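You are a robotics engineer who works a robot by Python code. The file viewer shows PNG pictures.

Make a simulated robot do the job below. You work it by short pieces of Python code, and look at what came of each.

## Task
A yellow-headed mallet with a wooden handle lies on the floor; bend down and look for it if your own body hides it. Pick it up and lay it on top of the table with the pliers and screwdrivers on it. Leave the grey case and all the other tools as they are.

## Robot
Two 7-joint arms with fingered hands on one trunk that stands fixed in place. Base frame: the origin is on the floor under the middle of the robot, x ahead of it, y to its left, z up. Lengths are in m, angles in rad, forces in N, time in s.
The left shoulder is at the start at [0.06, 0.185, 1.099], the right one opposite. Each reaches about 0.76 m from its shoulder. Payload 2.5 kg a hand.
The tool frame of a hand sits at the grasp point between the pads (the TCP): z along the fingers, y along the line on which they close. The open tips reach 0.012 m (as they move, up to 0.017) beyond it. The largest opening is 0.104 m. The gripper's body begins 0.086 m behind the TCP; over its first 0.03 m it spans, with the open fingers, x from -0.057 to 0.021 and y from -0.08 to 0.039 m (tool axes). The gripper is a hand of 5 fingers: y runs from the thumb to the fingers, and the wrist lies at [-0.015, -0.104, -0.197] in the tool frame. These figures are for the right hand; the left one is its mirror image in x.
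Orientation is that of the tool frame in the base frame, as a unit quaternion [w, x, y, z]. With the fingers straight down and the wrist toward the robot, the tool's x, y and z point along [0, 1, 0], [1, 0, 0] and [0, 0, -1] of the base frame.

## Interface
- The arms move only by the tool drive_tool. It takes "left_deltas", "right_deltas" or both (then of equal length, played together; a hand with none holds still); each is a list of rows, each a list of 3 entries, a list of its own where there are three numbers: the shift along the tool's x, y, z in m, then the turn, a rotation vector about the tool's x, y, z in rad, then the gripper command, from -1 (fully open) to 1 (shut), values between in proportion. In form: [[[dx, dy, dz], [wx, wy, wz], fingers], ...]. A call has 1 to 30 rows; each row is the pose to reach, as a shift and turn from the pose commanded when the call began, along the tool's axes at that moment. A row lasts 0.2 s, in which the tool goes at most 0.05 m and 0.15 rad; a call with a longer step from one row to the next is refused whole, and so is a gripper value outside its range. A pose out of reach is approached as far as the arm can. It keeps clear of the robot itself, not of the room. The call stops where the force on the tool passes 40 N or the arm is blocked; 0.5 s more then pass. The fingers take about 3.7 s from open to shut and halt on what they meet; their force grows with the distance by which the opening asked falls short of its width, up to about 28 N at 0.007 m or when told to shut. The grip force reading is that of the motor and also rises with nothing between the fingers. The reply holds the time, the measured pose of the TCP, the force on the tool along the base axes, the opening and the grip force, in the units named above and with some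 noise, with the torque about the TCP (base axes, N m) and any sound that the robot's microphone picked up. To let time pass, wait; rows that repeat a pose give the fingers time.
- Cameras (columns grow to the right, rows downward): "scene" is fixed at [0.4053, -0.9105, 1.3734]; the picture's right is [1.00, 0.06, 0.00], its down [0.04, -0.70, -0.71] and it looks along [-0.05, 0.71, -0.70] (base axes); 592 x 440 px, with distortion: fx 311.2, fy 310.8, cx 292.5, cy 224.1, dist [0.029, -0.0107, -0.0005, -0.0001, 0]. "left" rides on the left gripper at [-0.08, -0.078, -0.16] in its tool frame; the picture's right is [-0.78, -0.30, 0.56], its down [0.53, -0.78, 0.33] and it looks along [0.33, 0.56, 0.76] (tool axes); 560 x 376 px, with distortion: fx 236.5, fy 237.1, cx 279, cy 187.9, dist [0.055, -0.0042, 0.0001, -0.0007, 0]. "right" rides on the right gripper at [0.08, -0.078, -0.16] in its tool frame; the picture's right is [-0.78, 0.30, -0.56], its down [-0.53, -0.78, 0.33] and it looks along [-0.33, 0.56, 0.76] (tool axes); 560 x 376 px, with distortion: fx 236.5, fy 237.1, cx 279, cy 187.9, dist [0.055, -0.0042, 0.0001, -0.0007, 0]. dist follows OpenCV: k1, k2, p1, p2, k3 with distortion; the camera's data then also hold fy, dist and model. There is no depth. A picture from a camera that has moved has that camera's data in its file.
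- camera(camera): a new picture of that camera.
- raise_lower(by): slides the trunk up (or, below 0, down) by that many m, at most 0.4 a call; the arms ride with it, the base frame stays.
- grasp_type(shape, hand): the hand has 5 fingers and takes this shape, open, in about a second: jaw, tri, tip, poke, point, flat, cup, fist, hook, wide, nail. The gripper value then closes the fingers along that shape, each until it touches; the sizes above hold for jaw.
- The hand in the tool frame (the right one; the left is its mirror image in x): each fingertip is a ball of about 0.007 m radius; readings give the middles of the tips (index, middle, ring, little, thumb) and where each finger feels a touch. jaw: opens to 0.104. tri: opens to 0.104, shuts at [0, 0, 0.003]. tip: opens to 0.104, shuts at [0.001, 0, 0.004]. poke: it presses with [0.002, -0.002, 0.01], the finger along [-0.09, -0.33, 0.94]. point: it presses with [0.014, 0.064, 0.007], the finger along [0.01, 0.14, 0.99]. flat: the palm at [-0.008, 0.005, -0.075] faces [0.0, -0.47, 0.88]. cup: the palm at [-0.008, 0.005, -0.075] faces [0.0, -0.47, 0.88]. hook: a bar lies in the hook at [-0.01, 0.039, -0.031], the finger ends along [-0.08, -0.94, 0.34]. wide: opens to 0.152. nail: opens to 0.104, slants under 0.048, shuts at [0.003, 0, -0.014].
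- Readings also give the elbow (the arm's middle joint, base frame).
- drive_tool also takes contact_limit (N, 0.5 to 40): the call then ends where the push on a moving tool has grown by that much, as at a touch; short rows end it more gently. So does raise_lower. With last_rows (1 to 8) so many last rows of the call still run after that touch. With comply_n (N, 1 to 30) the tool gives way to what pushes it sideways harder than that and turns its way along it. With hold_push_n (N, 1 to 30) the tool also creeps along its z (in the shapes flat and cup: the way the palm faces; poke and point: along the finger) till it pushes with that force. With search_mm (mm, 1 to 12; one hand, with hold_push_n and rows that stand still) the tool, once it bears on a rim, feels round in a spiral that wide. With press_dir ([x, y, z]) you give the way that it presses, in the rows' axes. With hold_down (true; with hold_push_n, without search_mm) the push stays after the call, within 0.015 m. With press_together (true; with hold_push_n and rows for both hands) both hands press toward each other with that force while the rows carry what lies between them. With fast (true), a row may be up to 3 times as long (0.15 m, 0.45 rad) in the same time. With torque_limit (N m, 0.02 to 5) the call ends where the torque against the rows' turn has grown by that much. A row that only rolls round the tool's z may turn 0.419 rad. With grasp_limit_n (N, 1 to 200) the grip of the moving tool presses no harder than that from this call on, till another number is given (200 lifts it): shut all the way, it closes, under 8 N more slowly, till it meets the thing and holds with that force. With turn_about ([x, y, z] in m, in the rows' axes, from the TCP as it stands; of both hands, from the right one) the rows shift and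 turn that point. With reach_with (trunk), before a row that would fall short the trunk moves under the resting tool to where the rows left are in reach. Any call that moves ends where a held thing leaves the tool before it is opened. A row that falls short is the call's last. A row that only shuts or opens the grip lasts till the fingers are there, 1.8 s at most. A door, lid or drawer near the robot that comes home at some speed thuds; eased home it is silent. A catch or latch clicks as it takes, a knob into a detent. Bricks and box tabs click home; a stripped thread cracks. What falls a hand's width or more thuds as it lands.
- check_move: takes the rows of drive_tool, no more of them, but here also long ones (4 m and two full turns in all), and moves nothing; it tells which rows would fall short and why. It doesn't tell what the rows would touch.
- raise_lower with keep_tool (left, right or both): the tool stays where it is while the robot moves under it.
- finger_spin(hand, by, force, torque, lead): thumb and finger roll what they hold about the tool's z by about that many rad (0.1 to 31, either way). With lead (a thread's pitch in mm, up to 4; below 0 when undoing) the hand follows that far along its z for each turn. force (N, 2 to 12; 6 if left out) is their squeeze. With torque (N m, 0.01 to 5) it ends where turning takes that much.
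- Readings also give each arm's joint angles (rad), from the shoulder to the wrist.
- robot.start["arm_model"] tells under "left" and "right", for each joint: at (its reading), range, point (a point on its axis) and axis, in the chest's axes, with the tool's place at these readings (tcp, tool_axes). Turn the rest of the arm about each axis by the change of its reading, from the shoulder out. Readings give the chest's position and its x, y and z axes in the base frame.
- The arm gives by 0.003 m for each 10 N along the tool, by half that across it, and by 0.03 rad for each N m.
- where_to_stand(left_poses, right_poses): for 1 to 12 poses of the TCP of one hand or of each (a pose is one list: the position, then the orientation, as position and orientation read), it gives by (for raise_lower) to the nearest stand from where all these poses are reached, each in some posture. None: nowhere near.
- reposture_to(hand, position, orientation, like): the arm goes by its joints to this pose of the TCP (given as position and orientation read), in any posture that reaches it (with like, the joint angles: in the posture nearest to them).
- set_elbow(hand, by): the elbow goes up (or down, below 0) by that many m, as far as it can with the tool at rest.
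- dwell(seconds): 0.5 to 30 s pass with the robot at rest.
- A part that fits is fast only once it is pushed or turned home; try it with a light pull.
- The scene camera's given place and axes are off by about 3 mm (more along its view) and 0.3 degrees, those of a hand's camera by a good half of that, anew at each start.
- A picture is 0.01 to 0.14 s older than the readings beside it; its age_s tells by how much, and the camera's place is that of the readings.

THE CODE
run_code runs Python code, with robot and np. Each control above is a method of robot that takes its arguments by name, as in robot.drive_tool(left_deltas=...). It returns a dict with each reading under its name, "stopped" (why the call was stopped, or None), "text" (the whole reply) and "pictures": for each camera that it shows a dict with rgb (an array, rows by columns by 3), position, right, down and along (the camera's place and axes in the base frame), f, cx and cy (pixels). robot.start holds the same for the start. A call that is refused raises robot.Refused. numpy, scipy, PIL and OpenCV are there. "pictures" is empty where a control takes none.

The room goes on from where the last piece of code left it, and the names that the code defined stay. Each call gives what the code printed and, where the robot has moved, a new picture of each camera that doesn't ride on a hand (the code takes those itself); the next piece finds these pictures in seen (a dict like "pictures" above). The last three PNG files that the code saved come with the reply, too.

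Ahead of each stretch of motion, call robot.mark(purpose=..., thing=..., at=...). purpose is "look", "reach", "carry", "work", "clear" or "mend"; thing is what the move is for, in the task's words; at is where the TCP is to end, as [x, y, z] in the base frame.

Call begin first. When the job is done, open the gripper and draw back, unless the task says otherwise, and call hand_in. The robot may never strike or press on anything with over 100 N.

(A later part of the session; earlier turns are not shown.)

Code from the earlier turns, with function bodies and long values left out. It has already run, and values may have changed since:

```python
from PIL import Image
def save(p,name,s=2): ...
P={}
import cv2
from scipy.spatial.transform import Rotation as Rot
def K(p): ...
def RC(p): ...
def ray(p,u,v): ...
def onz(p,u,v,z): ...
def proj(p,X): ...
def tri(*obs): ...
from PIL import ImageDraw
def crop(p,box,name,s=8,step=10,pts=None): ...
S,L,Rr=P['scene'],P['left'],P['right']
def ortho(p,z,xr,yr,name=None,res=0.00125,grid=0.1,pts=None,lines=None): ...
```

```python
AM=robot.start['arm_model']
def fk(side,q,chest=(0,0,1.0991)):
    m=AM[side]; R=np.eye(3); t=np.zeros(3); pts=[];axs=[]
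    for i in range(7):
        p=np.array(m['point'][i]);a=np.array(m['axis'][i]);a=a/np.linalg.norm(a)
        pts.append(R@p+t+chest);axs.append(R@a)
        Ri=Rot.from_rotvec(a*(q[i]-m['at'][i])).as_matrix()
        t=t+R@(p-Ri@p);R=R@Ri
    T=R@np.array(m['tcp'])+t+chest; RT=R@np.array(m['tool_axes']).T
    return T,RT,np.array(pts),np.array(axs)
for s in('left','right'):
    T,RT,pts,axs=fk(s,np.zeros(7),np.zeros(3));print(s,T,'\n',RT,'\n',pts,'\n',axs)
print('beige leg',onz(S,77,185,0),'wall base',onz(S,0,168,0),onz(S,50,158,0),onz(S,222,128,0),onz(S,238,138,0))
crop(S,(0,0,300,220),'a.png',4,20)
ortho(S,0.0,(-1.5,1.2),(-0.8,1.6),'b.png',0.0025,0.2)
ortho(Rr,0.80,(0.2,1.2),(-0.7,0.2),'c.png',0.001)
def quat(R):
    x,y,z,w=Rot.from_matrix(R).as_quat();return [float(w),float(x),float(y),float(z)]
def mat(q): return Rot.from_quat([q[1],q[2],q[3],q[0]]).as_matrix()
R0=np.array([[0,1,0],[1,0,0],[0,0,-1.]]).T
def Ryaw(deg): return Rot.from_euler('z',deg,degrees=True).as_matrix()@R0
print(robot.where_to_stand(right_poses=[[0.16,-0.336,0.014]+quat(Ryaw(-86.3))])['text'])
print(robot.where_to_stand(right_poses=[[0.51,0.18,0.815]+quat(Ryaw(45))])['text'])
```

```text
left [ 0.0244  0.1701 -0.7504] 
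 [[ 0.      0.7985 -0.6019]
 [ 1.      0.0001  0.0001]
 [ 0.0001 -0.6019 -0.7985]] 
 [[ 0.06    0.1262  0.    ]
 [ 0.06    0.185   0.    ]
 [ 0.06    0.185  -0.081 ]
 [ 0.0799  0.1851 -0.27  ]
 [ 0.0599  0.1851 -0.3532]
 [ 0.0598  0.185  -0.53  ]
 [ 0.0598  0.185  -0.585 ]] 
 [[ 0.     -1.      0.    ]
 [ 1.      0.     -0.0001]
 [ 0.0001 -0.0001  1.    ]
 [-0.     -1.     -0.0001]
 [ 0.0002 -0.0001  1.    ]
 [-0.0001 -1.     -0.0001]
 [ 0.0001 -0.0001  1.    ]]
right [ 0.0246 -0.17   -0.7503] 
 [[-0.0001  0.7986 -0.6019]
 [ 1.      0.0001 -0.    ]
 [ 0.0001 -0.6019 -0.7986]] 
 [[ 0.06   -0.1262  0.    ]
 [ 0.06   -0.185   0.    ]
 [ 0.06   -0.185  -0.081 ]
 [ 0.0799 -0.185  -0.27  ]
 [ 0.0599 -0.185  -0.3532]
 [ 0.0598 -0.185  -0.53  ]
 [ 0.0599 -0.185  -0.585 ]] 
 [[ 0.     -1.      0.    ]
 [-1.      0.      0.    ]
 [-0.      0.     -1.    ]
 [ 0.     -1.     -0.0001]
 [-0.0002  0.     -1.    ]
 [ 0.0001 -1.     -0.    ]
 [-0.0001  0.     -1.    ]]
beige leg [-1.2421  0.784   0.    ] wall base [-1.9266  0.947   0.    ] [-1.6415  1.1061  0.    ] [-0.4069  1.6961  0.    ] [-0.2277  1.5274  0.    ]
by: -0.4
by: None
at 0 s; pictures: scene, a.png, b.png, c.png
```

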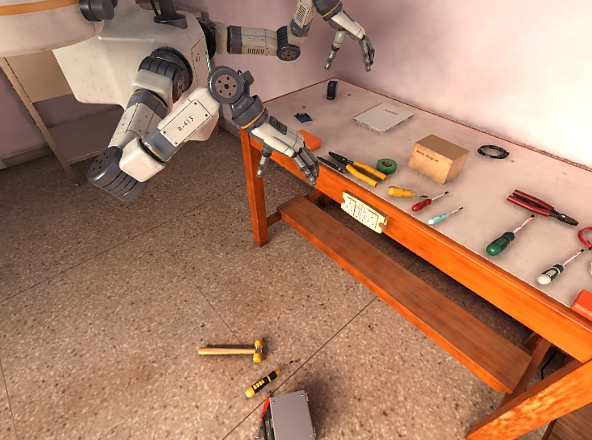

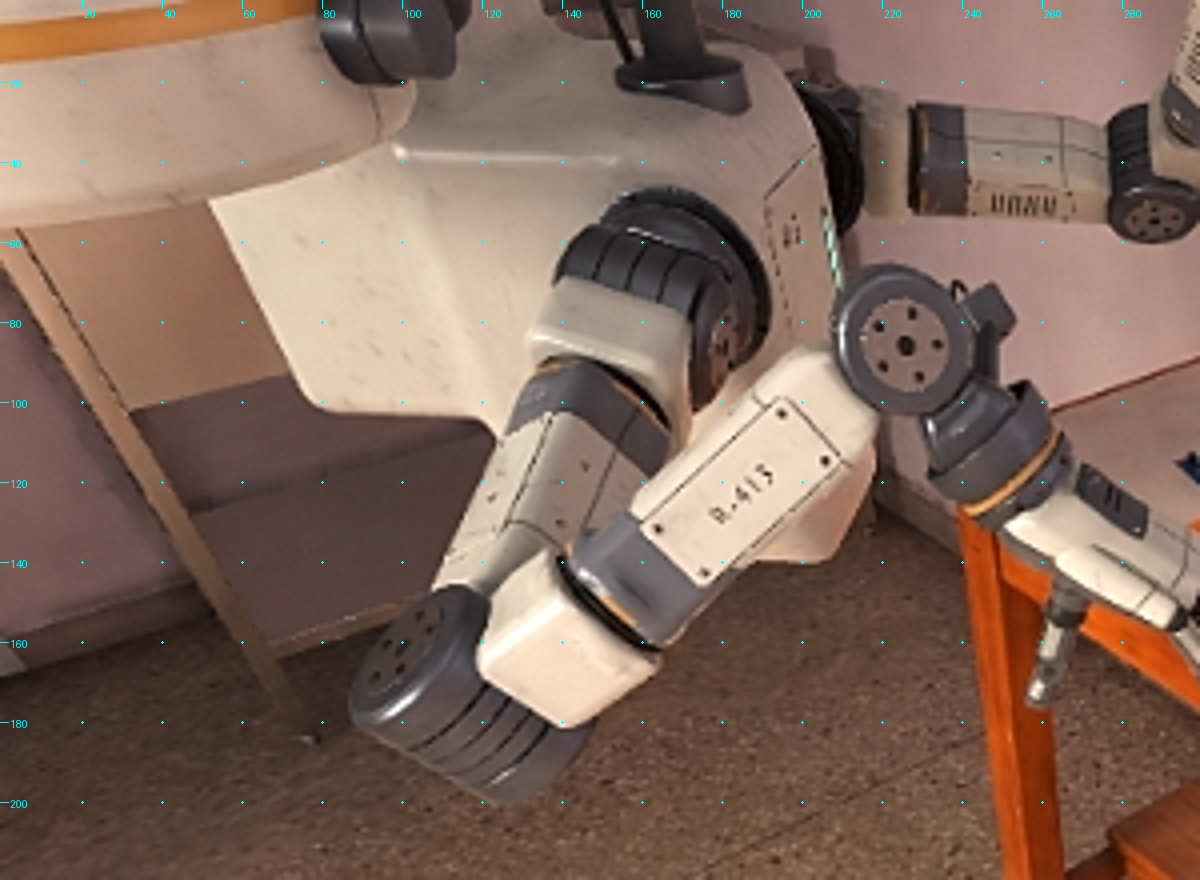

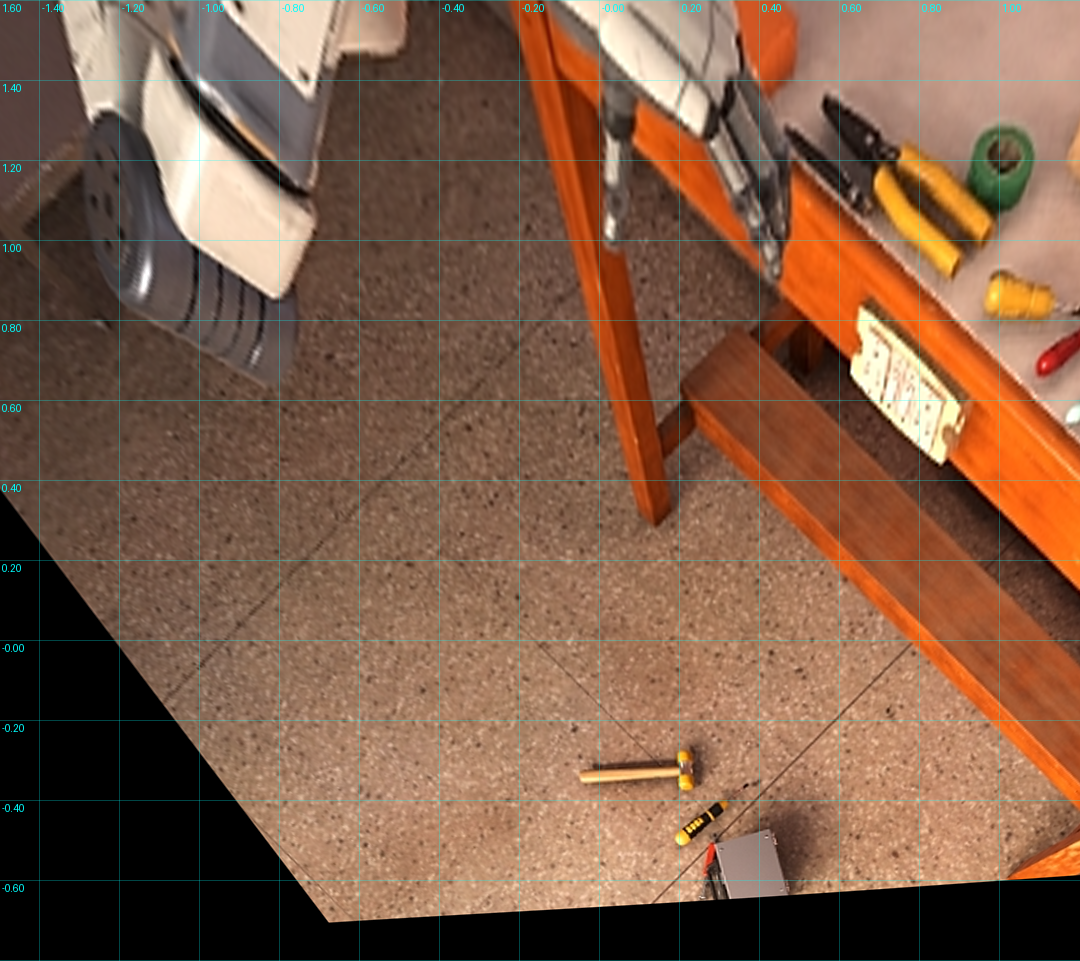

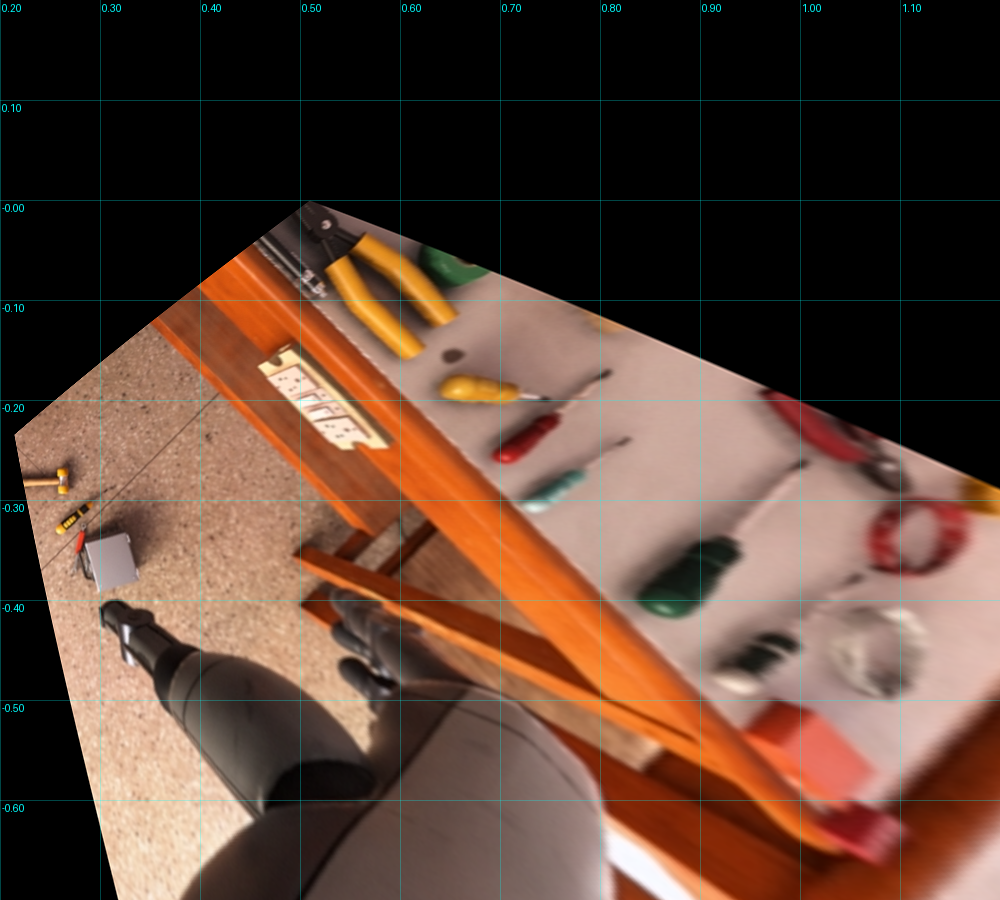

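```python
import time
t0=time.time()
print(robot.where_to_stand(right_poses=[[0.3579,-0.3388,0.9625]+quat(Ryaw(0))]))
for pos in [(0.51,0.18),(0.52,0.14),(0.54,0.10),(0.58,0.10),(0.62,0.08),(0.66,0.08),(0.55,0.06)]:
    out=[]
    for yaw in (-90,-60,-30,0,30,45,60,90,120):
        r=robot.where_to_stand(right_poses=[[pos[0],pos[1],0.815]+quat(Ryaw(yaw))]);out.append((yaw,r.get('by')))
    print(pos,out,round(time.time()-t0,1))
    if time.time()-t0>100:break
```

```text
{'stopped': None, 'text': 'by: 0.0', 'by': 0.0, 'pictures': {}}
(0.51, 0.18) [(-90, None), (-60, None), (-30, None), (0, 0.0), (30, -0.1), (45, None), (60, None), (90, None), (120, None)] 0.7
(0.52, 0.14) [(-90, None), (-60, None), (-30, None), (0, -0.1), (30, 0.1), (45, 0.0), (60, 0.0), (90, None), (120, None)] 1.3
(0.54, 0.1) [(-90, None), (-60, None), (-30, -0.1), (0, 0.1), (30, 0.0), (45, -0.1), (60, -0.1), (90, None), (120, None)] 1.8
(0.58, 0.1) [(-90, None), (-60, None), (-30, None), (0, 0.0), (30, 0.0), (45, -0.1), (60, None), (90, None), (120, None)] 2.4
(0.62, 0.08) [(-90, None), (-60, None), (-30, None), (0, None), (30, None), (45, None), (60, None), (90, None), (120, None)] 3.0
(0.66, 0.08) [(-90, None), (-60, None), (-30, None), (0, None), (30, None), (45, None), (60, None), (90, None), (120, None)] 3.6
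(0.55, 0.06) [(-90, None), (-60, None), (-30, 0.0), (0, 0.0), (30, -0.1), (45, -0.1), (60, -0.1), (90, None), (120, None)] 4.1
at 0 s; pictures: scene
```

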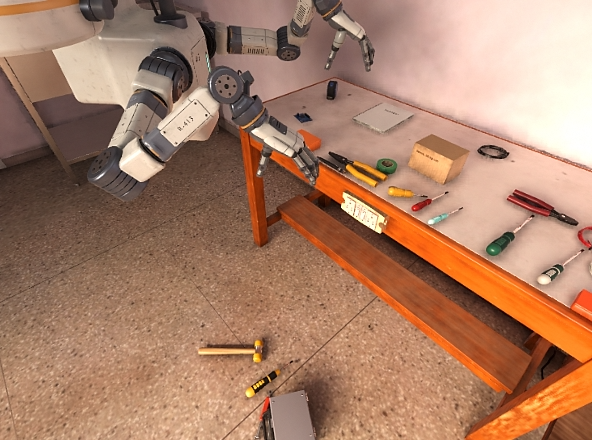

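```python
from scipy.interpolate import CubicSpline, PchipInterpolator
from scipy.spatial.transform import RotationSpline, Slerp
def ik(side,q,T,R,chest=(0,0,1.0991),null=0.0,it=40):
    q=np.array(q,float);rg=np.array(AM[side]['range']);chest=np.array(chest)
    for k in range(it):
        t,Rt,pts,axs=fk(side,q,chest)
        e=np.r_[T-t,Rot.from_matrix(R@Rt.T).as_rotvec()]
        J=np.vstack([np.cross(axs,t-pts).T,axs.T])
        free=np.ones(7,bool)
        for _ in range(3):
            Jf=J*free;Jp=Jf.T@np.linalg.inv(Jf@Jf.T+1e-4*np.eye(6));dq=Jp@e
            if k<it-5: dq+=null*((np.diag(free*1.)-Jp@Jf)@((rg.mean(1)-q)/(rg[:,1]-rg[:,0])**2))
            hit=((q+dq<rg[:,0])&(q<=rg[:,0]+1e-6))|((q+dq>rg[:,1])&(q>=rg[:,1]-1e-6))
            if not (hit&free).any():break
            free&=~hit
        q=np.clip(q+np.clip(dq,-.2,.2),rg[:,0],rg[:,1])
    t,Rt,pts,_=fk(side,q,chest)
    return q,np.linalg.norm(T-t),pts
def bez(cp,n,ease=True):
    from math import comb
    cp=np.array(cp,float);m=len(cp)-1;u=np.linspace(0,1,400)
    C=sum(comb(m,i)*(u**i*(1-u)**(m-i))[:,None]*cp[i] for i in range(m+1))
    s=np.r_[0,np.cumsum(np.linalg.norm(np.diff(C,axis=0),axis=1))]
    f=prof(n) if ease else np.arange(1,n+1)/n
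    return np.stack([np.interp(f*s[-1],s,C[:,k]) for k in range(3)],1),f
def prof(n,r=3):
    v=np.minimum(1,np.minimum(np.arange(1,n+1),np.arange(n,0,-1))/(r+.5));return np.cumsum(v)/v.sum()
def rows(p0,Rc,ps,Rs,gs):
    return [[(Rc.T@(p-p0)).tolist(),Rot.from_matrix(Rc.T@R).as_rotvec().tolist(),float(g)] for p,R,g in zip(ps,Rs,gs)]
def steps(rw):
    a=np.array([[0,0,0]]+[r[0] for r in rw]);R=Rot.from_rotvec([[0,0,0]]+[r[1] for r in rw])
    return np.linalg.norm(np.diff(a,axis=0),axis=1).max(),(R[:-1].inv()*R[1:]).magnitude().max()
st=robot.start
pL=np.array(st['left_position']);RL=mat(st['left_orientation']);pR=np.array(st['right_position']);RR=mat(st['right_orientation'])
n=30
psL,f=bez([pL,(0.45,0.50,1.03),(0.0,0.72,1.0),(-0.22,0.55,0.68)],n)
RsL=[Ryaw(100*x) for x in f]
psR,f=bez([pR,(0.30,-0.42,0.75),(0.16,-0.336,0.55)],n)
RsR=[Ryaw(-86.3*x) for x in f]
for side,ps,Rs in(('left',psL,RsL),('right',psR,RsR)):
  for null in (0,1.0):
    q=st[side+'_joint angles'];print(side,null)
    for i,(p,R) in enumerate(zip(ps,Rs)):
        q,e,pts=ik(side,q,p,R,null=null)
        if i%4==1:print(i,p.round(2),q.round(2),round(e,4),'el',pts[3].round(2),'wr',pts[5].round(2))
rl=rows(pL,RL,psL,RsL,[-1]*n);rr=rows(pR,RR,psR,RsR,[-1]*n);print(steps(rl),steps(rr))
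print(robot.check_move(left_deltas=rl,right_deltas=rr))
```

```text
left 0
1 [0.5  0.11 1.05] [ 1.38  0.43 -0.72  1.73  0.8  -2.    0.84] 0.0 el [0.31 0.29 1.07] wr [0.4  0.12 1.25]
5 [0.45 0.26 1.04] [ 1.25  0.92 -0.59  1.97  0.99 -2.    0.9 ] 0.0 el [0.23 0.39 1.06] wr [0.35 0.24 1.24]
9 [0.37 0.4  1.02] [ 0.71  1.82 -0.35  2.11  1.4  -1.42  0.98] 0.0 el [0.03 0.45 1.16] wr [0.27 0.36 1.22]
13 [0.25 0.51 0.99] [ 1.05  2.35 -1.02  2.13  1.5  -1.03  0.81] 0.0 el [-0.09  0.39  1.2 ] wr [0.17 0.44 1.19]
17 [0.11 0.58 0.94] [ 1.77  2.57 -1.41  2.03  1.23 -1.32  0.5 ] 0.0 el [-0.15  0.35  1.06] wr [0.05 0.5  1.14]
21 [-0.03  0.61  0.86] [ 2.97  2.57 -1.1   1.82  0.31 -1.87 -0.49] 0.0072 el [0.01 0.35 0.89] wr [-0.07  0.52  1.07]
25 [-0.15  0.59  0.76] [ 2.97  2.57 -0.65  1.47  0.14 -1.54 -0.83] 0.0238 el [0.01 0.34 0.89] wr [-0.19  0.5   0.97]
29 [-0.22  0.55  0.68] [ 2.97  2.57 -0.3   1.25  0.07 -1.27 -1.05] 0.016 el [0.   0.34 0.88] wr [-0.23  0.45  0.88]
left 1.0
1 [0.5  0.11 1.05] [ 1.54  0.55 -0.96  1.73  1.01 -1.85  0.96] 0.0 el [0.3  0.31 1.1 ] wr [0.4  0.12 1.25]
5 [0.45 0.26 1.04] [ 1.34  0.98 -0.71  1.97  1.06 -1.93  0.94] 0.0 el [0.22 0.4  1.08] wr [0.35 0.24 1.24]
9 [0.37 0.4  1.02] [ 0.79  1.78 -0.4   2.11  1.37 -1.47  0.97] 0.0 el [0.04 0.45 1.15] wr [0.27 0.36 1.22]
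13 [0.25 0.51 0.99] [ 1.11  2.33 -1.04  2.13  1.48 -1.08  0.81] 0.0 el [-0.09  0.39  1.19] wr [0.17 0.44 1.19]
17 [0.11 0.58 0.94] [ 1.77  2.57 -1.41  2.03  1.23 -1.32  0.5 ] 0.0 el [-0.15  0.35  1.06] wr [0.05 0.5  1.14]
21 [-0.03  0.61  0.86] [ 2.97  2.57 -1.1   1.82  0.31 -1.87 -0.49] 0.0072 el [0.01 0.35 0.89] wr [-0.07  0.52  1.07]
25 [-0.15  0.59  0.76] [ 2.97  2.57 -0.65  1.47  0.14 -1.54 -0.83] 0.0238 el [0.01 0.34 0.89] wr [-0.19  0.5   0.97]
29 [-0.22  0.55  0.68] [ 2.97  2.57 -0.3   1.25  0.07 -1.27 -1.05] 0.016 el [0.   0.34 0.88] wr [-0.23  0.45  0.88]
right 0
1 [ 0.35 -0.34  0.95] [-0.33  1.18  0.78  2.28  1.23 -1.55  0.45] 0.0 el [ 0.04 -0.44  1.01] wr [ 0.25 -0.35  1.15]
5 [ 0.34 -0.36  0.89] [-0.47  0.96  0.75  2.37  0.94 -1.53  0.54] 0.0 el [ 0.01 -0.41  0.97] wr [ 0.23 -0.35  1.09]
9 [ 0.31 -0.37  0.83] [-0.59  0.77  0.64  2.4   0.62 -1.45  0.67] 0.0 el [-0.03 -0.38  0.94] wr [ 0.21 -0.34  1.02]
13 [ 0.28 -0.38  0.76] [-0.66  0.58  0.48  2.37  0.29 -1.36  0.82] 0.0 el [-0.06 -0.34  0.91] wr [ 0.19 -0.32  0.96]
17 [ 0.25 -0.38  0.7 ] [-0.68  0.38  0.35  2.27 -0.01 -1.27  0.98] 0.0 el [-0.08 -0.29  0.89] wr [ 0.18 -0.3   0.9 ]
21 [ 0.22 -0.37  0.64] [-0.68  0.18  0.27  2.12 -0.28 -1.17  1.16] 0.0 el [-0.09 -0.24  0.88] wr [ 0.16 -0.28  0.84]
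25 [ 0.18 -0.35  0.59] [-0.66  0.    0.24  1.93 -0.5  -1.08  1.38] 0.0 el [-0.09 -0.19  0.87] wr [ 0.15 -0.25  0.78]
29 [ 0.16 -0.34  0.55] [-0.62 -0.1   0.26  1.79 -0.64 -1.03  1.55] 0.0 el [-0.08 -0.16  0.87] wr [ 0.14 -0.23  0.75]
right 1.0
1 [ 0.35 -0.34  0.95] [-0.07  1.05  0.64  2.28  1.15 -1.72  0.38] 0.0 el [ 0.07 -0.42  0.97] wr [ 0.25 -0.35  1.15]
5 [ 0.34 -0.36  0.89] [-0.33  0.87  0.7   2.37  0.89 -1.64  0.46] 0.0 el [ 0.02 -0.4   0.94] wr [ 0.23 -0.35  1.09]
9 [ 0.31 -0.37  0.83] [-0.53  0.71  0.63  2.4   0.6  -1.49  0.6 ] 0.0 el [-0.03 -0.37  0.92] wr [ 0.21 -0.34  1.02]
13 [ 0.28 -0.38  0.76] [-0.67  0.59  0.48  2.37  0.29 -1.35  0.83] 0.0 el [-0.06 -0.34  0.92] wr [ 0.19 -0.32  0.96]
17 [ 0.25 -0.38  0.7 ] [-0.73  0.5   0.3   2.27 -0.   -1.27  1.11] 0.0 el [-0.08 -0.32  0.91] wr [ 0.18 -0.3   0.9 ]
21 [ 0.22 -0.37  0.64] [-0.74  0.45  0.12  2.12 -0.24 -1.25  1.44] 0.0 el [-0.09 -0.3   0.91] wr [ 0.16 -0.28  0.84]
25 [ 0.18 -0.35  0.59] [-0.69  0.43 -0.07  1.93 -0.38 -1.28  1.81] 0.0 el [-0.08 -0.3   0.9 ] wr [ 0.15 -0.25  0.78]
29 [ 0.16 -0.34  0.55] [-0.64  0.45 -0.21  1.79 -0.4  -1.32  2.08] 0.0 el [-0.07 -0.3   0.89] wr [ 0.14 -0.23  0.75]
(np.float64(0.040987770906480626), np.float64(0.06363179564562757)) (np.float64(0.017116339911672444), np.float64(0.05491423964217591))
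{'stopped': None, 'text': 'left hand would fall short: row 22, 23, 24, 25, 26, 27, 28, 29, 30 (row 22: joint 1, 2 at its end (1 is at the shoulder); short by 0.021 m and 0.035 rad; another posture of the arm reaches the last pose; with reach_with the robot looks for a place from which the rows are in reach)\nleft fingertips at the last pose, as now bent (base frame): [[-0.224, 0.61, 0.678], [-0.241, 0.608, 0.677], [-0.258, 0.606, 0.681], [-0.272, 0.601, 0.7], [-0.21, 0.494, 0.679]]\nright fingertips at the last pose, as now bent (base frame): [[0.169, -0.394, 0.546], [0.152, -0.396, 0.545], [0.135, -0.397, 0.549], [0.12, -0.396, 0.568], [0.156, -0.277, 0.547]]', 'left hand would fall short': 'row 22, 23, 24, 25, 26, 27, 28, 29, 30 (row 22: joint 1, 2 at its end (1 is at the shoulder); short by 0.021 m and 0.035 rad; another posture of the arm reaches the last pose; with reach_with the robot looks for a place from which the rows are in reach)', 'left fingertips at the last pose, as now bent (base frame)': [[-0.224, 0.61, 0.678], [-0.241, 0.608, 0.677], [-0.258, 0.606, 0.681], [-0.272, 0.601, 0.7], [-0.21, 0.494, 0.679]], 'right fingertips at the last pose, as now bent (base frame)': [[0.169, -0.394, 0.546], [0.152, -0.396, 0.545], [0.135, -0.397, 0.549], [0.12, -0.396, 0.568], [0.156, -0.277, 0.547]], 'pictures': {}}
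at 0 s; pictures: scene
```

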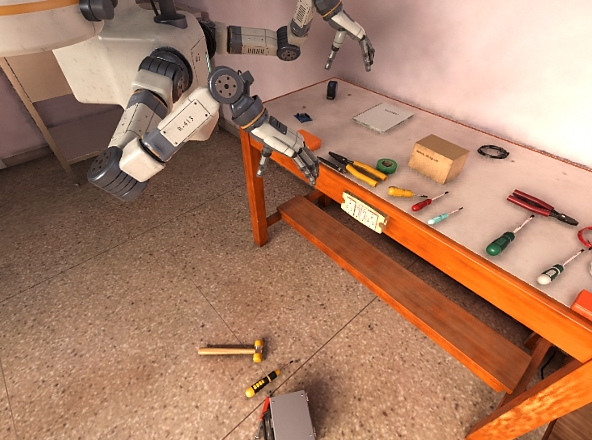

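```python
from scipy.optimize import minimize
r2=np.sqrt(2)
def dplan(p):  # horizontal distance outside the table footprint (negative inside)
    a=(0.385-p[...,0]-p[...,1])/r2; b=(p[...,1]-p[...,0]-0.245)/r2
    return np.where((a>0)|(b>0),np.hypot(np.maximum(a,0),np.maximum(b,0)),np.maximum(a,b))
def dbox(p,top=0.80):
    a=dplan(p);c=p[...,2]-top
    return np.where((a>0)|(c>0),np.hypot(np.maximum(a,0),np.maximum(c,0)),np.maximum(a,c))
def spheres(side,q,chest=(0,0,1.0991)):
    T,R,pts,_=fk(side,q,np.array(chest));s=1 if side=='right' else -1
    C=[pts[1]+(pts[3]-pts[1])*u for u in(.35,.55,.78,1)]+[pts[3]+(pts[5]-pts[3])*u for u in(.25,.5,.75,1)]+[pts[6]]
    rad=[.05,.05,.05,.06,.05,.05,.05,.055,.045]
    for v,r in(((-.015,-.02,-.09),.05),((-.018,.05,-.04),.04),((-.018,.06,0),.035),((0,-.06,0),.015),((.08,-.078,-.16),.035)):
        C.append(T+R@(np.array(v)*[s,1,1]));rad.append(r)
    return np.array(C),np.array(rad),T,R
q0=np.array(AM['left']['at']);rg=np.array(AM['left']['range'])
def evalq(qf,N=14):
    C,rad,Tf,Rf=spheres('left',qf);endc=dplan(C)-rad
    pc=[];Ts=[]
    for u in np.linspace(0,1,N):
        C2,rad,T,_=spheres('left',q0+(qf-q0)*u);pc.append((dbox(C2,0.83)-rad).min());Ts.append(T)
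    Ts=np.array(Ts);d=(Tf-Ts[0])/np.linalg.norm(Tf-Ts[0]);v=Ts-Ts[0];dev=np.linalg.norm(v-np.outer(v@d,d),axis=1).max()
    return endc,np.array(pc),dev,C,rad,Ts
def cost(qf):
    endc,pc,dev,C,rad,Ts=evalq(qf)
    need=np.r_[.06,.075,.09,np.full(len(endc)-3,.11)]
    pen=np.sum(np.maximum(0,need-endc)**2)+np.sum(np.maximum(0,.07-pc)**2)+max(0,dev-.175)**2+np.sum(np.maximum(0,.60-C[:,2])**2)+np.sum(np.maximum(0,.24-C[3:,1])**2)
    return np.sum((qf-q0)**2)+2*np.linalg.norm(np.diff(Ts,axis=0),axis=1).sum()+2e4*pen
sols=[]
for qi in([-0.9,0.6,0.3,1.2,.7,-1.5,.8],[-0.9,0.9,-.5,.8,.7,-1.8,.8],[-0.7,0.5,1.3,1.6,.5,-1,.8]):
    o=minimize(cost,qi,method='L-BFGS-B',bounds=[(a+.12,b-.12) for a,b in rg],options=dict(maxiter=40))
    endc,pc,dev,C,rad,Ts=evalq(o.x);sols.append(o.x)
    print(round(o.fun,2),o.x.round(2),'end',endc.round(2),'path',pc.min().round(3),'dev',round(dev,3),'T',Ts[-1].round(2),'el',C[3].round(2),'wr',C[7].round(2))
```

```text
332.92 [-0.67  1.11  2.44  1.03  2.74 -1.89 -0.33] end [0.01 0.   0.05 0.09 0.15 0.2  0.25 0.3  0.26 0.19 0.14 0.11 0.14 0.28] path 0.032 dev 0.203 T [0.01 0.47 1.26] el [-0.02  0.43  1.02] wr [-0.11  0.63  1.17]
7.43 [ 1.63  2.45 -0.51  1.73  1.46 -1.85  1.06] end [0.05 0.07 0.12 0.16 0.15 0.14 0.14 0.13 0.15 0.16 0.21 0.21 0.13 0.11] path 0.175 dev 0.175 T [0.05 0.56 1.18] el [-0.14  0.37  1.1 ] wr [-0.06  0.45  1.34]
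356.53 [-0.64  1.08  2.29  1.45  1.42 -1.89  1.38] end [0.01 0.   0.04 0.08 0.13 0.16 0.19 0.22 0.2  0.16 0.16 0.13 0.1  0.23] path 0.03 dev 0.211 T [0.15 0.6  1.19] el [-0.02  0.43  1.02] wr [-0.07  0.57  1.23]
at 0 s; pictures: none, as the robot has not moved
```

```python
T,R,_,_=fk('left',sols[1]);print(T,'\n',R)
for end,yaw,mid in(((0.02,0.57,1.08),65,(0.42,0.53,1.06)),((0.02,0.56,1.10),50,(0.42,0.53,1.07)),((0.0,0.56,1.08),80,(0.42,0.55,1.07))):
    n=24
    psL,f=bez([pL,mid,end],n);RsL=[Ryaw(yaw*x) for x in f]
    for null in (0,0.1,1.0):
        q=st['left_joint angles'];mc=9
        for p,R in zip(psL,RsL):
            q,e,pts=ik('left',q,p,R,null=null);C,rad,_,_=spheres('left',q);mc=min(mc,(dbox(C,.8)-rad).min())
        print(end,yaw,null,q.round(2),round(e,4),'el',pts[3].round(2),'path',round(mc,2),'end',(dplan(C)-rad).round(2))
    rl=rows(pL,RL,psL,RsL,[-1]*n);print(steps(rl),robot.check_move(left_deltas=rl)['text'])
```

```text
[0.0528 0.5645 1.1807] 
 [[-0.818  -0.1166  0.5633]
 [-0.1055  0.993   0.0524]
 [-0.5655 -0.0165 -0.8246]]
(0.02, 0.57, 1.08) 65 0 [ 1.67  2.57 -0.83  1.81  1.46 -1.75  0.28] 0.0 el [-0.16  0.34  1.09] path 0.21 end [0.06 0.09 0.13 0.17 0.16 0.14 0.14 0.14 0.16 0.17 0.21 0.22 0.18 0.08]
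(0.02, 0.57, 1.08) 65 0.1 [ 1.68  2.56 -0.83  1.81  1.45 -1.76  0.28] 0.0 el [-0.16  0.35  1.09] path 0.21 end [0.06 0.09 0.13 0.17 0.16 0.14 0.14 0.14 0.16 0.17 0.21 0.22 0.18 0.08]
(0.02, 0.57, 1.08) 65 1.0 [ 1.72  2.52 -0.81  1.81  1.41 -1.81  0.27] 0.0 el [-0.15  0.35  1.08] path 0.22 end [0.06 0.08 0.12 0.16 0.16 0.14 0.14 0.14 0.16 0.17 0.21 0.22 0.18 0.08]
(np.float64(0.03517766553981528), np.float64(0.05294165397716162)) left hand would fall short: row 20, 21, 22, 23, 24 (row 20: the arm would meet the robot's body; short by 0.012 m and 0.017 rad; the last pose is in reach with the trunk moved by -0.1 m; with reach_with the robot looks for a place from which the rows are in reach)
left fingertips at the last pose, as now bent (base frame): [[0.05, 0.622, 1.078], [0.035, 0.63, 1.077], [0.02, 0.638, 1.081], [0.005, 0.642, 1.1], [-0.005, 0.518, 1.079]]
(0.02, 0.56, 1.1) 50 0 [ 1.61  2.57 -0.77  1.69  1.64 -1.75  0.01] 0.0 el [-0.16  0.34  1.11] path 0.21 end [0.06 0.09 0.13 0.17 0.16 0.16 0.16 0.16 0.17 0.17 0.19 0.2  0.19 0.09]
(0.02, 0.56, 1.1) 50 0.1 [ 1.64  2.53 -0.74  1.69  1.6  -1.79  0.02] 0.0 el [-0.15  0.35  1.1 ] path 0.21 end [0.06 0.08 0.13 0.17 0.16 0.16 0.16 0.16 0.17 0.17 0.19 0.2  0.19 0.09]
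(0.02, 0.56, 1.1) 50 1.0 [ 1.77  2.42 -0.68  1.69  1.47 -1.95  0.01] 0.0 el [-0.13  0.37  1.08] path 0.22 end [0.05 0.07 0.11 0.15 0.15 0.15 0.16 0.16 0.17 0.17 0.19 0.2  0.19 0.09]
(np.float64(0.0350012987978276), np.float64(0.04072434921320127)) left hand would fall short: row 20, 21, 22, 23, 24 (row 20: the arm would meet the robot's body; short by 0.027 m and 0.035 rad; the last pose is in reach with the trunk moved by -0.05 m; with reach_with the robot looks for a place from which the rows are in reach)
left fingertips at the last pose, as now bent (base frame): [[0.062, 0.602, 1.098], [0.049, 0.614, 1.097], [0.037, 0.626, 1.101], [0.024, 0.633, 1.12], [-0.018, 0.517, 1.099]]
(0.0, 0.56, 1.08) 80 0 [ 1.72  2.57 -0.8   1.9   1.31 -1.89  0.5 ] 0.0 el [-0.16  0.34  1.08] path 0.21 end [0.06 0.09 0.13 0.17 0.16 0.14 0.13 0.12 0.15 0.17 0.23 0.24 0.17 0.08]
(0.0, 0.56, 1.08) 80 0.1 [ 1.73  2.56 -0.8   1.9   1.3  -1.89  0.5 ] 0.0 el [-0.16  0.34  1.08] path 0.21 end [0.06 0.09 0.13 0.17 0.16 0.14 0.13 0.12 0.15 0.17 0.23 0.24 0.17 0.08]
(0.0, 0.56, 1.08) 80 1.0 [ 1.74  2.55 -0.79  1.9   1.29 -1.91  0.5 ] 0.0 el [-0.16  0.35  1.08] path 0.22 end [0.06 0.08 0.13 0.17 0.15 0.14 0.13 0.12 0.15 0.17 0.23 0.24 0.17 0.08]
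(np.float64(0.03603022487606474), np.float64(0.06515895874112182)) left hand would fall short: row 19, 20, 21, 22, 23, 24 (row 19: the arm would meet the robot's body; short by 0.012 m and 0.017 rad; the last pose is in reach with the trunk moved by -0.1 m; with reach_with the robot looks for a place from which the rows are in reach)
left fingertips at the last pose, as now bent (base frame): [[0.016, 0.618, 1.078], [-0.001, 0.622, 1.077], [-0.017, 0.626, 1.081], [-0.033, 0.625, 1.1], [-0.01, 0.504, 1.079]]
at 0 s; pictures: scene
```

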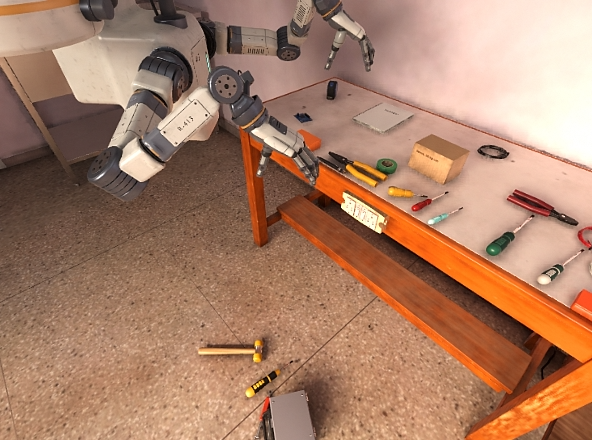

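```python
import re
def testL(end,yaw,mid,n=24,tilt=(0,0,0),show=True):
    psL,f=bez([pL]+list(mid)+[end],n);RsL=[Ryaw(yaw*x)@Rot.from_rotvec(np.radians(tilt)*x).as_matrix() for x in f]
    rl=rows(pL,RL,psL,RsL,[-1]*n);r=robot.check_move(left_deltas=rl);msg=r.get('left hand would fall short')
    k=int(re.findall(r'\d+',msg)[0])-1 if msg else n-1
    print('---',end,yaw,tilt,np.round(steps(rl),3),msg[:170] if msg else r['text'][:60])
    for null in (0,1.0):
        q=st['left_joint angles'];mc=9
        for i,(p,R) in enumerate(zip(psL,RsL)):
            q,e,pts=ik('left',q,p,R,null=null,it=15);C,rad,_,_=spheres('left',q);mc=min(mc,(dbox(C,.8)-rad).min())
            if i==k:break
        print(' ',null,'row',k+1,p.round(2),q.round(2),round(e,4),'el',pts[3].round(2),'path',round(mc,2),'end',(dplan(C)-rad).round(2))
    return psL,RsL
_=testL((0.02,0.57,1.08),65,[(0.42,0.53,1.06)])
_=testL((0.02,0.56,1.10),50,[(0.42,0.53,1.07)])
_=testL((0.0,0.56,1.08),80,[(0.42,0.55,1.07)])
_=testL((-0.10,0.70,1.05),90,[(0.48,0.66,1.05)],26)
_=testL((-0.18,0.70,1.0),100,[(0.48,0.70,1.05)],28)
_=testL((-0.18,0.68,1.05),80,[(0.48,0.70,1.05)],28)
_=testL((-0.10,0.62,1.15),80,[(0.45,0.62,1.10)],28)
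```

```text
--- (0.02, 0.57, 1.08) 65 (0, 0, 0) [0.035 0.053] row 20, 21, 22, 23, 24 (row 20: the arm would meet the robot's body; short by 0.012 m and 0.017 rad; the last pose is in reach with the trunk moved by -0.1 m; with reach_
  0 row 20 [0.11 0.55 1.08] [ 1.41  2.53 -0.9   1.91  1.63 -1.48  0.45] 0.0 el [-0.15  0.35  1.15] path 0.21 end [0.06 0.08 0.12 0.16 0.13 0.11 0.09 0.08 0.09 0.1  0.13 0.13 0.11 0.01]
  1.0 row 20 [0.11 0.55 1.08] [ 1.48  2.49 -0.89  1.91  1.58 -1.55  0.45] 0.0 el [-0.14  0.36  1.13] path 0.22 end [0.06 0.08 0.12 0.16 0.13 0.11 0.09 0.08 0.09 0.1  0.13 0.13 0.11 0.01]
--- (0.02, 0.56, 1.1) 50 (0, 0, 0) [0.035 0.041] row 20, 21, 22, 23, 24 (row 20: the arm would meet the robot's body; short by 0.027 m and 0.035 rad; the last pose is in reach with the trunk moved by -0.05 m; with reach
  0 row 20 [0.11 0.55 1.09] [ 1.42  2.51 -0.84  1.82  1.76 -1.51  0.18] 0.0 el [-0.15  0.36  1.14] path 0.21 end [0.06 0.08 0.12 0.16 0.14 0.12 0.11 0.09 0.1  0.1  0.11 0.11 0.12 0.02]
  1.0 row 20 [0.11 0.55 1.09] [ 1.54  2.43 -0.82  1.82  1.67 -1.64  0.19] 0.0 el [-0.13  0.37  1.12] path 0.22 end [0.05 0.07 0.11 0.15 0.13 0.12 0.11 0.09 0.1  0.1  0.11 0.11 0.12 0.02]
--- (0.0, 0.56, 1.08) 80 (0, 0, 0) [0.036 0.065] row 19, 20, 21, 22, 23, 24 (row 19: the arm would meet the robot's body; short by 0.012 m and 0.017 rad; the last pose is in reach with the trunk moved by -0.1 m; with re
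  0 row 19 [0.13 0.54 1.08] [ 1.45  2.42 -0.85  2.    1.48 -1.64  0.72] 0.0 el [-0.13  0.38  1.13] path 0.21 end [ 0.05  0.07  0.11  0.15  0.12  0.09  0.07  0.04  0.06  0.07  0.11  0.12
  0.08 -0.02]
  1.0 row 19 [0.13 0.54 1.08] [ 1.4   2.45 -0.85  2.    1.51 -1.59  0.73] 0.0 el [-0.13  0.37  1.15] path 0.22 end [ 0.05  0.07  0.11  0.15  0.12  0.09  0.07  0.04  0.06  0.07  0.11  0.12
  0.08 -0.02]
--- (-0.1, 0.7, 1.05) 90 (0, 0, 0) [0.042 0.067] every row is in reach
left fingertips at the last pose, as n
  0 row 26 [-0.1   0.7   1.05] [ 1.29  2.56 -1.18  1.12  1.57 -1.24  0.2 ] 0.0 el [-0.14  0.35  1.17] path 0.2 end [0.06 0.08 0.12 0.16 0.18 0.2  0.24 0.27 0.31 0.34 0.4  0.41 0.34 0.25]
  1.0 row 26 [-0.1   0.7   1.05] [ 1.74  2.32 -0.78  1.12  0.89 -1.65  0.06] 0.0 el [-0.11  0.39  1.08] path 0.22 end [0.04 0.06 0.1  0.14 0.17 0.21 0.24 0.27 0.31 0.34 0.4  0.41 0.34 0.25]
--- (-0.18, 0.7, 1.0) 100 (0, 0, 0) [0.042 0.069] every row is in reach
left fingertips at the last pose, as n
  0 row 28 [-0.18  0.7   1.  ] [ 1.54  2.56 -1.17  1.01  1.28 -1.27  0.17] 0.0 el [-0.16  0.35  1.11] path 0.2 end [0.06 0.08 0.13 0.17 0.2  0.23 0.28 0.32 0.35 0.39 0.46 0.47 0.38 0.3 ]
  1.0 row 28 [-0.18  0.7   1.  ] [ 1.83  2.41 -0.82  1.01  0.78 -1.52  0.02] 0.0 el [-0.13  0.38  1.06] path 0.2 end [0.05 0.07 0.11 0.15 0.19 0.23 0.27 0.32 0.35 0.39 0.46 0.47 0.38 0.3 ]
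--- (-0.18, 0.68, 1.05) 80 (0, 0, 0) [0.041 0.055] every row is in reach
left fingertips at the last pose, as n
  0 row 28 [-0.18  0.68  1.05] [ 1.41  2.56 -1.02  0.82  1.56 -1.39 -0.33] 0.0 el [-0.15  0.35  1.14] path 0.2 end [0.06 0.08 0.12 0.16 0.2  0.24 0.29 0.33 0.36 0.39 0.44 0.45 0.39 0.29]
  1.0 row 28 [-0.18  0.68  1.05] [ 1.74  2.2  -0.19  0.82  0.5  -1.76 -0.55] 0.0 el [-0.1   0.41  1.09] path 0.22 end [0.03 0.05 0.09 0.13 0.19 0.24 0.29 0.33 0.36 0.39 0.44 0.45 0.39 0.29]
--- (-0.1, 0.62, 1.15) 80 (0, 0, 0) [0.036 0.055] row 21, 22, 23, 24, 25, 26, 27, 28 (row 21: the arm would meet the robot's body; short by 0.02 m and 0.035 rad; the last pose is in reach with the trunk moved by 0.05 m; 
  0 row 21 [0.1  0.6  1.13] [ 1.41  2.28 -0.66  1.59  1.43 -1.76  0.37] 0.0 el [-0.1   0.4   1.14] path 0.21 end [0.04 0.05 0.09 0.13 0.13 0.12 0.11 0.1  0.12 0.13 0.17 0.18 0.14 0.04]
  1.0 row 21 [0.1  0.6  1.13] [ 1.45  2.24 -0.64  1.59  1.39 -1.81  0.36] 0.0 el [-0.1   0.4   1.13] path 0.22 end [0.03 0.05 0.09 0.13 0.13 0.12 0.11 0.1  0.12 0.13 0.17 0.18 0.14 0.04]
at 0 s; pictures: scene
```

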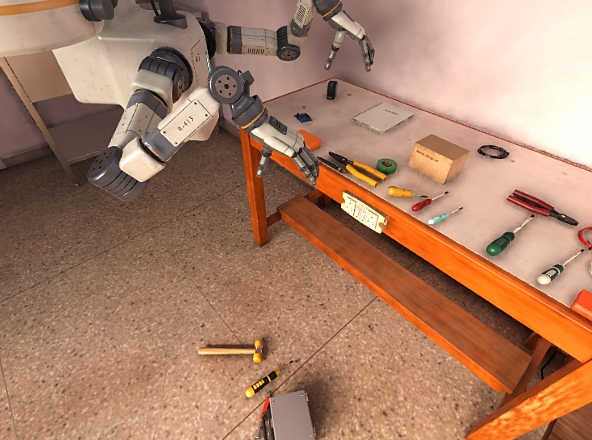

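```python
n=28
psL,RsL=testL((-0.16,0.69,1.02),97,[(0.48,0.69,1.05)],n)
YG=-86.3
psR,f=bez([pR,(0.29,-0.41,0.76),(0.163,-0.336,0.54)],n);RsR=[Ryaw(YG*x) for x in f]
rl=rows(pL,RL,psL,RsL,[-1]*n);rr=rows(pR,RR,psR,RsR,-1+0.7*f)
print(steps(rl),steps(rr));print(robot.check_move(left_deltas=rl,right_deltas=rr)['text'])
ex=rows(pR,RR,[np.array([0.163,-0.336,0.415])],[Ryaw(YG)],[-.3])
print(robot.check_move(right_deltas=rr+ex)['text'])
q=st['right_joint angles']
for p,R in zip(psR,RsR):
    q,e,pts=ik('right',q,p,R,it=15);C,rad,_,_=spheres('right',q)
    print(round((dbox(C)-rad).min(),2),end=' ')
print((dplan(C)-rad).round(2))
```

```text
--- (-0.16, 0.69, 1.02) 97 (0, 0, 0) [0.041 0.067] every row is in reach
left fingertips at the last pose, as n
  0 row 28 [-0.16  0.69  1.02] [ 1.57  2.56 -1.07  1.11  1.23 -1.38  0.17] 0.0 el [-0.16  0.35  1.11] path 0.2 end [0.06 0.09 0.13 0.17 0.2  0.22 0.26 0.3  0.34 0.37 0.44 0.45 0.37 0.28]
  1.0 row 28 [-0.16  0.69  1.02] [ 1.83  2.41 -0.8   1.11  0.81 -1.61  0.03] 0.0 el [-0.13  0.38  1.06] path 0.21 end [0.05 0.07 0.11 0.15 0.19 0.22 0.26 0.3  0.34 0.37 0.44 0.45 0.37 0.28]
(np.float64(0.040546566156050574), np.float64(0.06657744730922222)) (np.float64(0.018620431170938274), np.float64(0.05923333714212271))
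every row is in reach
left fingertips at the last pose, as now bent (base frame): [[-0.161, 0.75, 1.018], [-0.178, 0.749, 1.017], [-0.195, 0.748, 1.021], [-0.21, 0.743, 1.04], [-0.153, 0.633, 1.019]]
right fingertips at the last pose, as now bent (base frame): [[0.172, -0.394, 0.536], [0.155, -0.396, 0.535], [0.138, -0.397, 0.539], [0.123, -0.396, 0.558], [0.159, -0.277, 0.537]]
every row is in reach
right fingertips at the last pose, as now bent (base frame): [[0.172, -0.394, 0.411], [0.155, -0.396, 0.41], [0.138, -0.397, 0.414], [0.123, -0.396, 0.433], [0.159, -0.278, 0.412]]
0.25 0.25 0.25 0.25 0.25 0.26 0.26 0.27 0.28 0.28 0.27 0.27 0.26 0.25 0.25 0.24 0.24 0.24 0.24 0.24 0.24 0.24 0.24 0.24 0.24 0.25 0.25 0.25 [0.34 0.35 0.37 0.38 0.36 0.34 0.31 0.28 0.31 0.34 0.4  0.41 0.34 0.25]
at 0 s; pictures: scene
```

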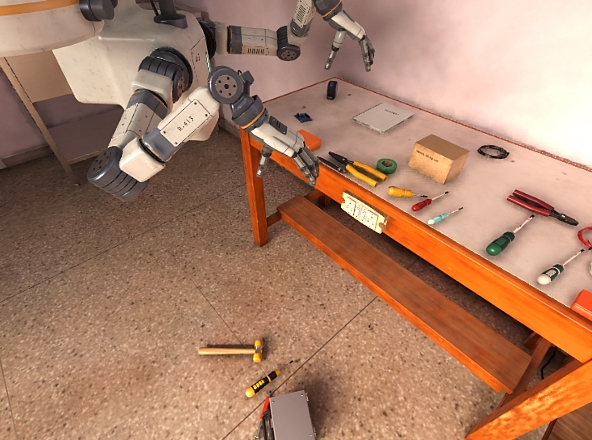

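```python
robot.mark(purpose="reach",thing="yellow-headed mallet",at=[0.163,-0.336,0.54])
r=robot.drive_tool(left_deltas=rl,right_deltas=rr);print(r['text'])
cmdP,cmdR=psR[-1].copy(),RsR[-1].copy()
def pic(c): return robot.camera(camera=c)['pictures'][c]
R1=pic('right');L1=pic('left');S1=pic('scene')
save(S1,'a.png');save(R1,'b.png');save(L1,'c.png')
```

```text
clock: 6.0
left_position: [-0.1594, 0.6909, 1.021]
left_orientation: [0.002, -0.058, 0.998, -0.003]
left_force: [-0.5, 0.2, -0.1]
left_wrist_torque: [-0.05, 0.01, 0.01]
left_gripper_width: 0.1038
left_grip_force: 0.0
left_shape: jaw
left_fingertips: [[-0.0065, 0.0581, 0.0029], [0.0108, 0.0595, 0.0044], [0.0285, 0.0603, 0.0001], [0.0428, 0.0573, -0.019], [-0.0001, -0.0585, 0.0019]]
left_joint angles: [1.806, 2.403, -0.792, 1.079, 0.824, -1.599, 0.021]
left_elbow: [-0.1269, 0.3764, 1.0683]
right_position: [0.1624, -0.3362, 0.5388]
right_orientation: [0.001, 0.999, 0.033, 0.002]
right_force: [0.5, -0.4, -0.1]
right_wrist_torque: [-0.02, 0.02, 0.0]
right_gripper_width: 0.0687
right_grip_force: 0.1
right_shape: jaw
right_fingertips: [[0.0057, 0.0412, 0.0044], [-0.011, 0.041, 0.0041], [-0.0273, 0.0428, -0.0006], [-0.0425, 0.0426, -0.0119], [-0.0006, -0.0431, 0.0029]]
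right_joint angles: [-0.634, 0.225, -0.03, 1.726, -0.524, -1.189, 1.887]
right_elbow: [-0.0823, -0.2462, 0.8736]
left joints allow a turn about the tool's z of: [0.698, -1.396]
right joints allow a turn about the tool's z of: [3.665, -6.109]
trunk travel left (down, up): [-0.494, 0.446]
chest position: [0.0003, 0.0004, 1.099]
chest axes: [[1.0, 0.0, 0.0], [0.0, 1.0, 0.0], [0.0, 0.0, 1.0]]
at 6 s; pictures: scene, a.png, b.png, c.png
```

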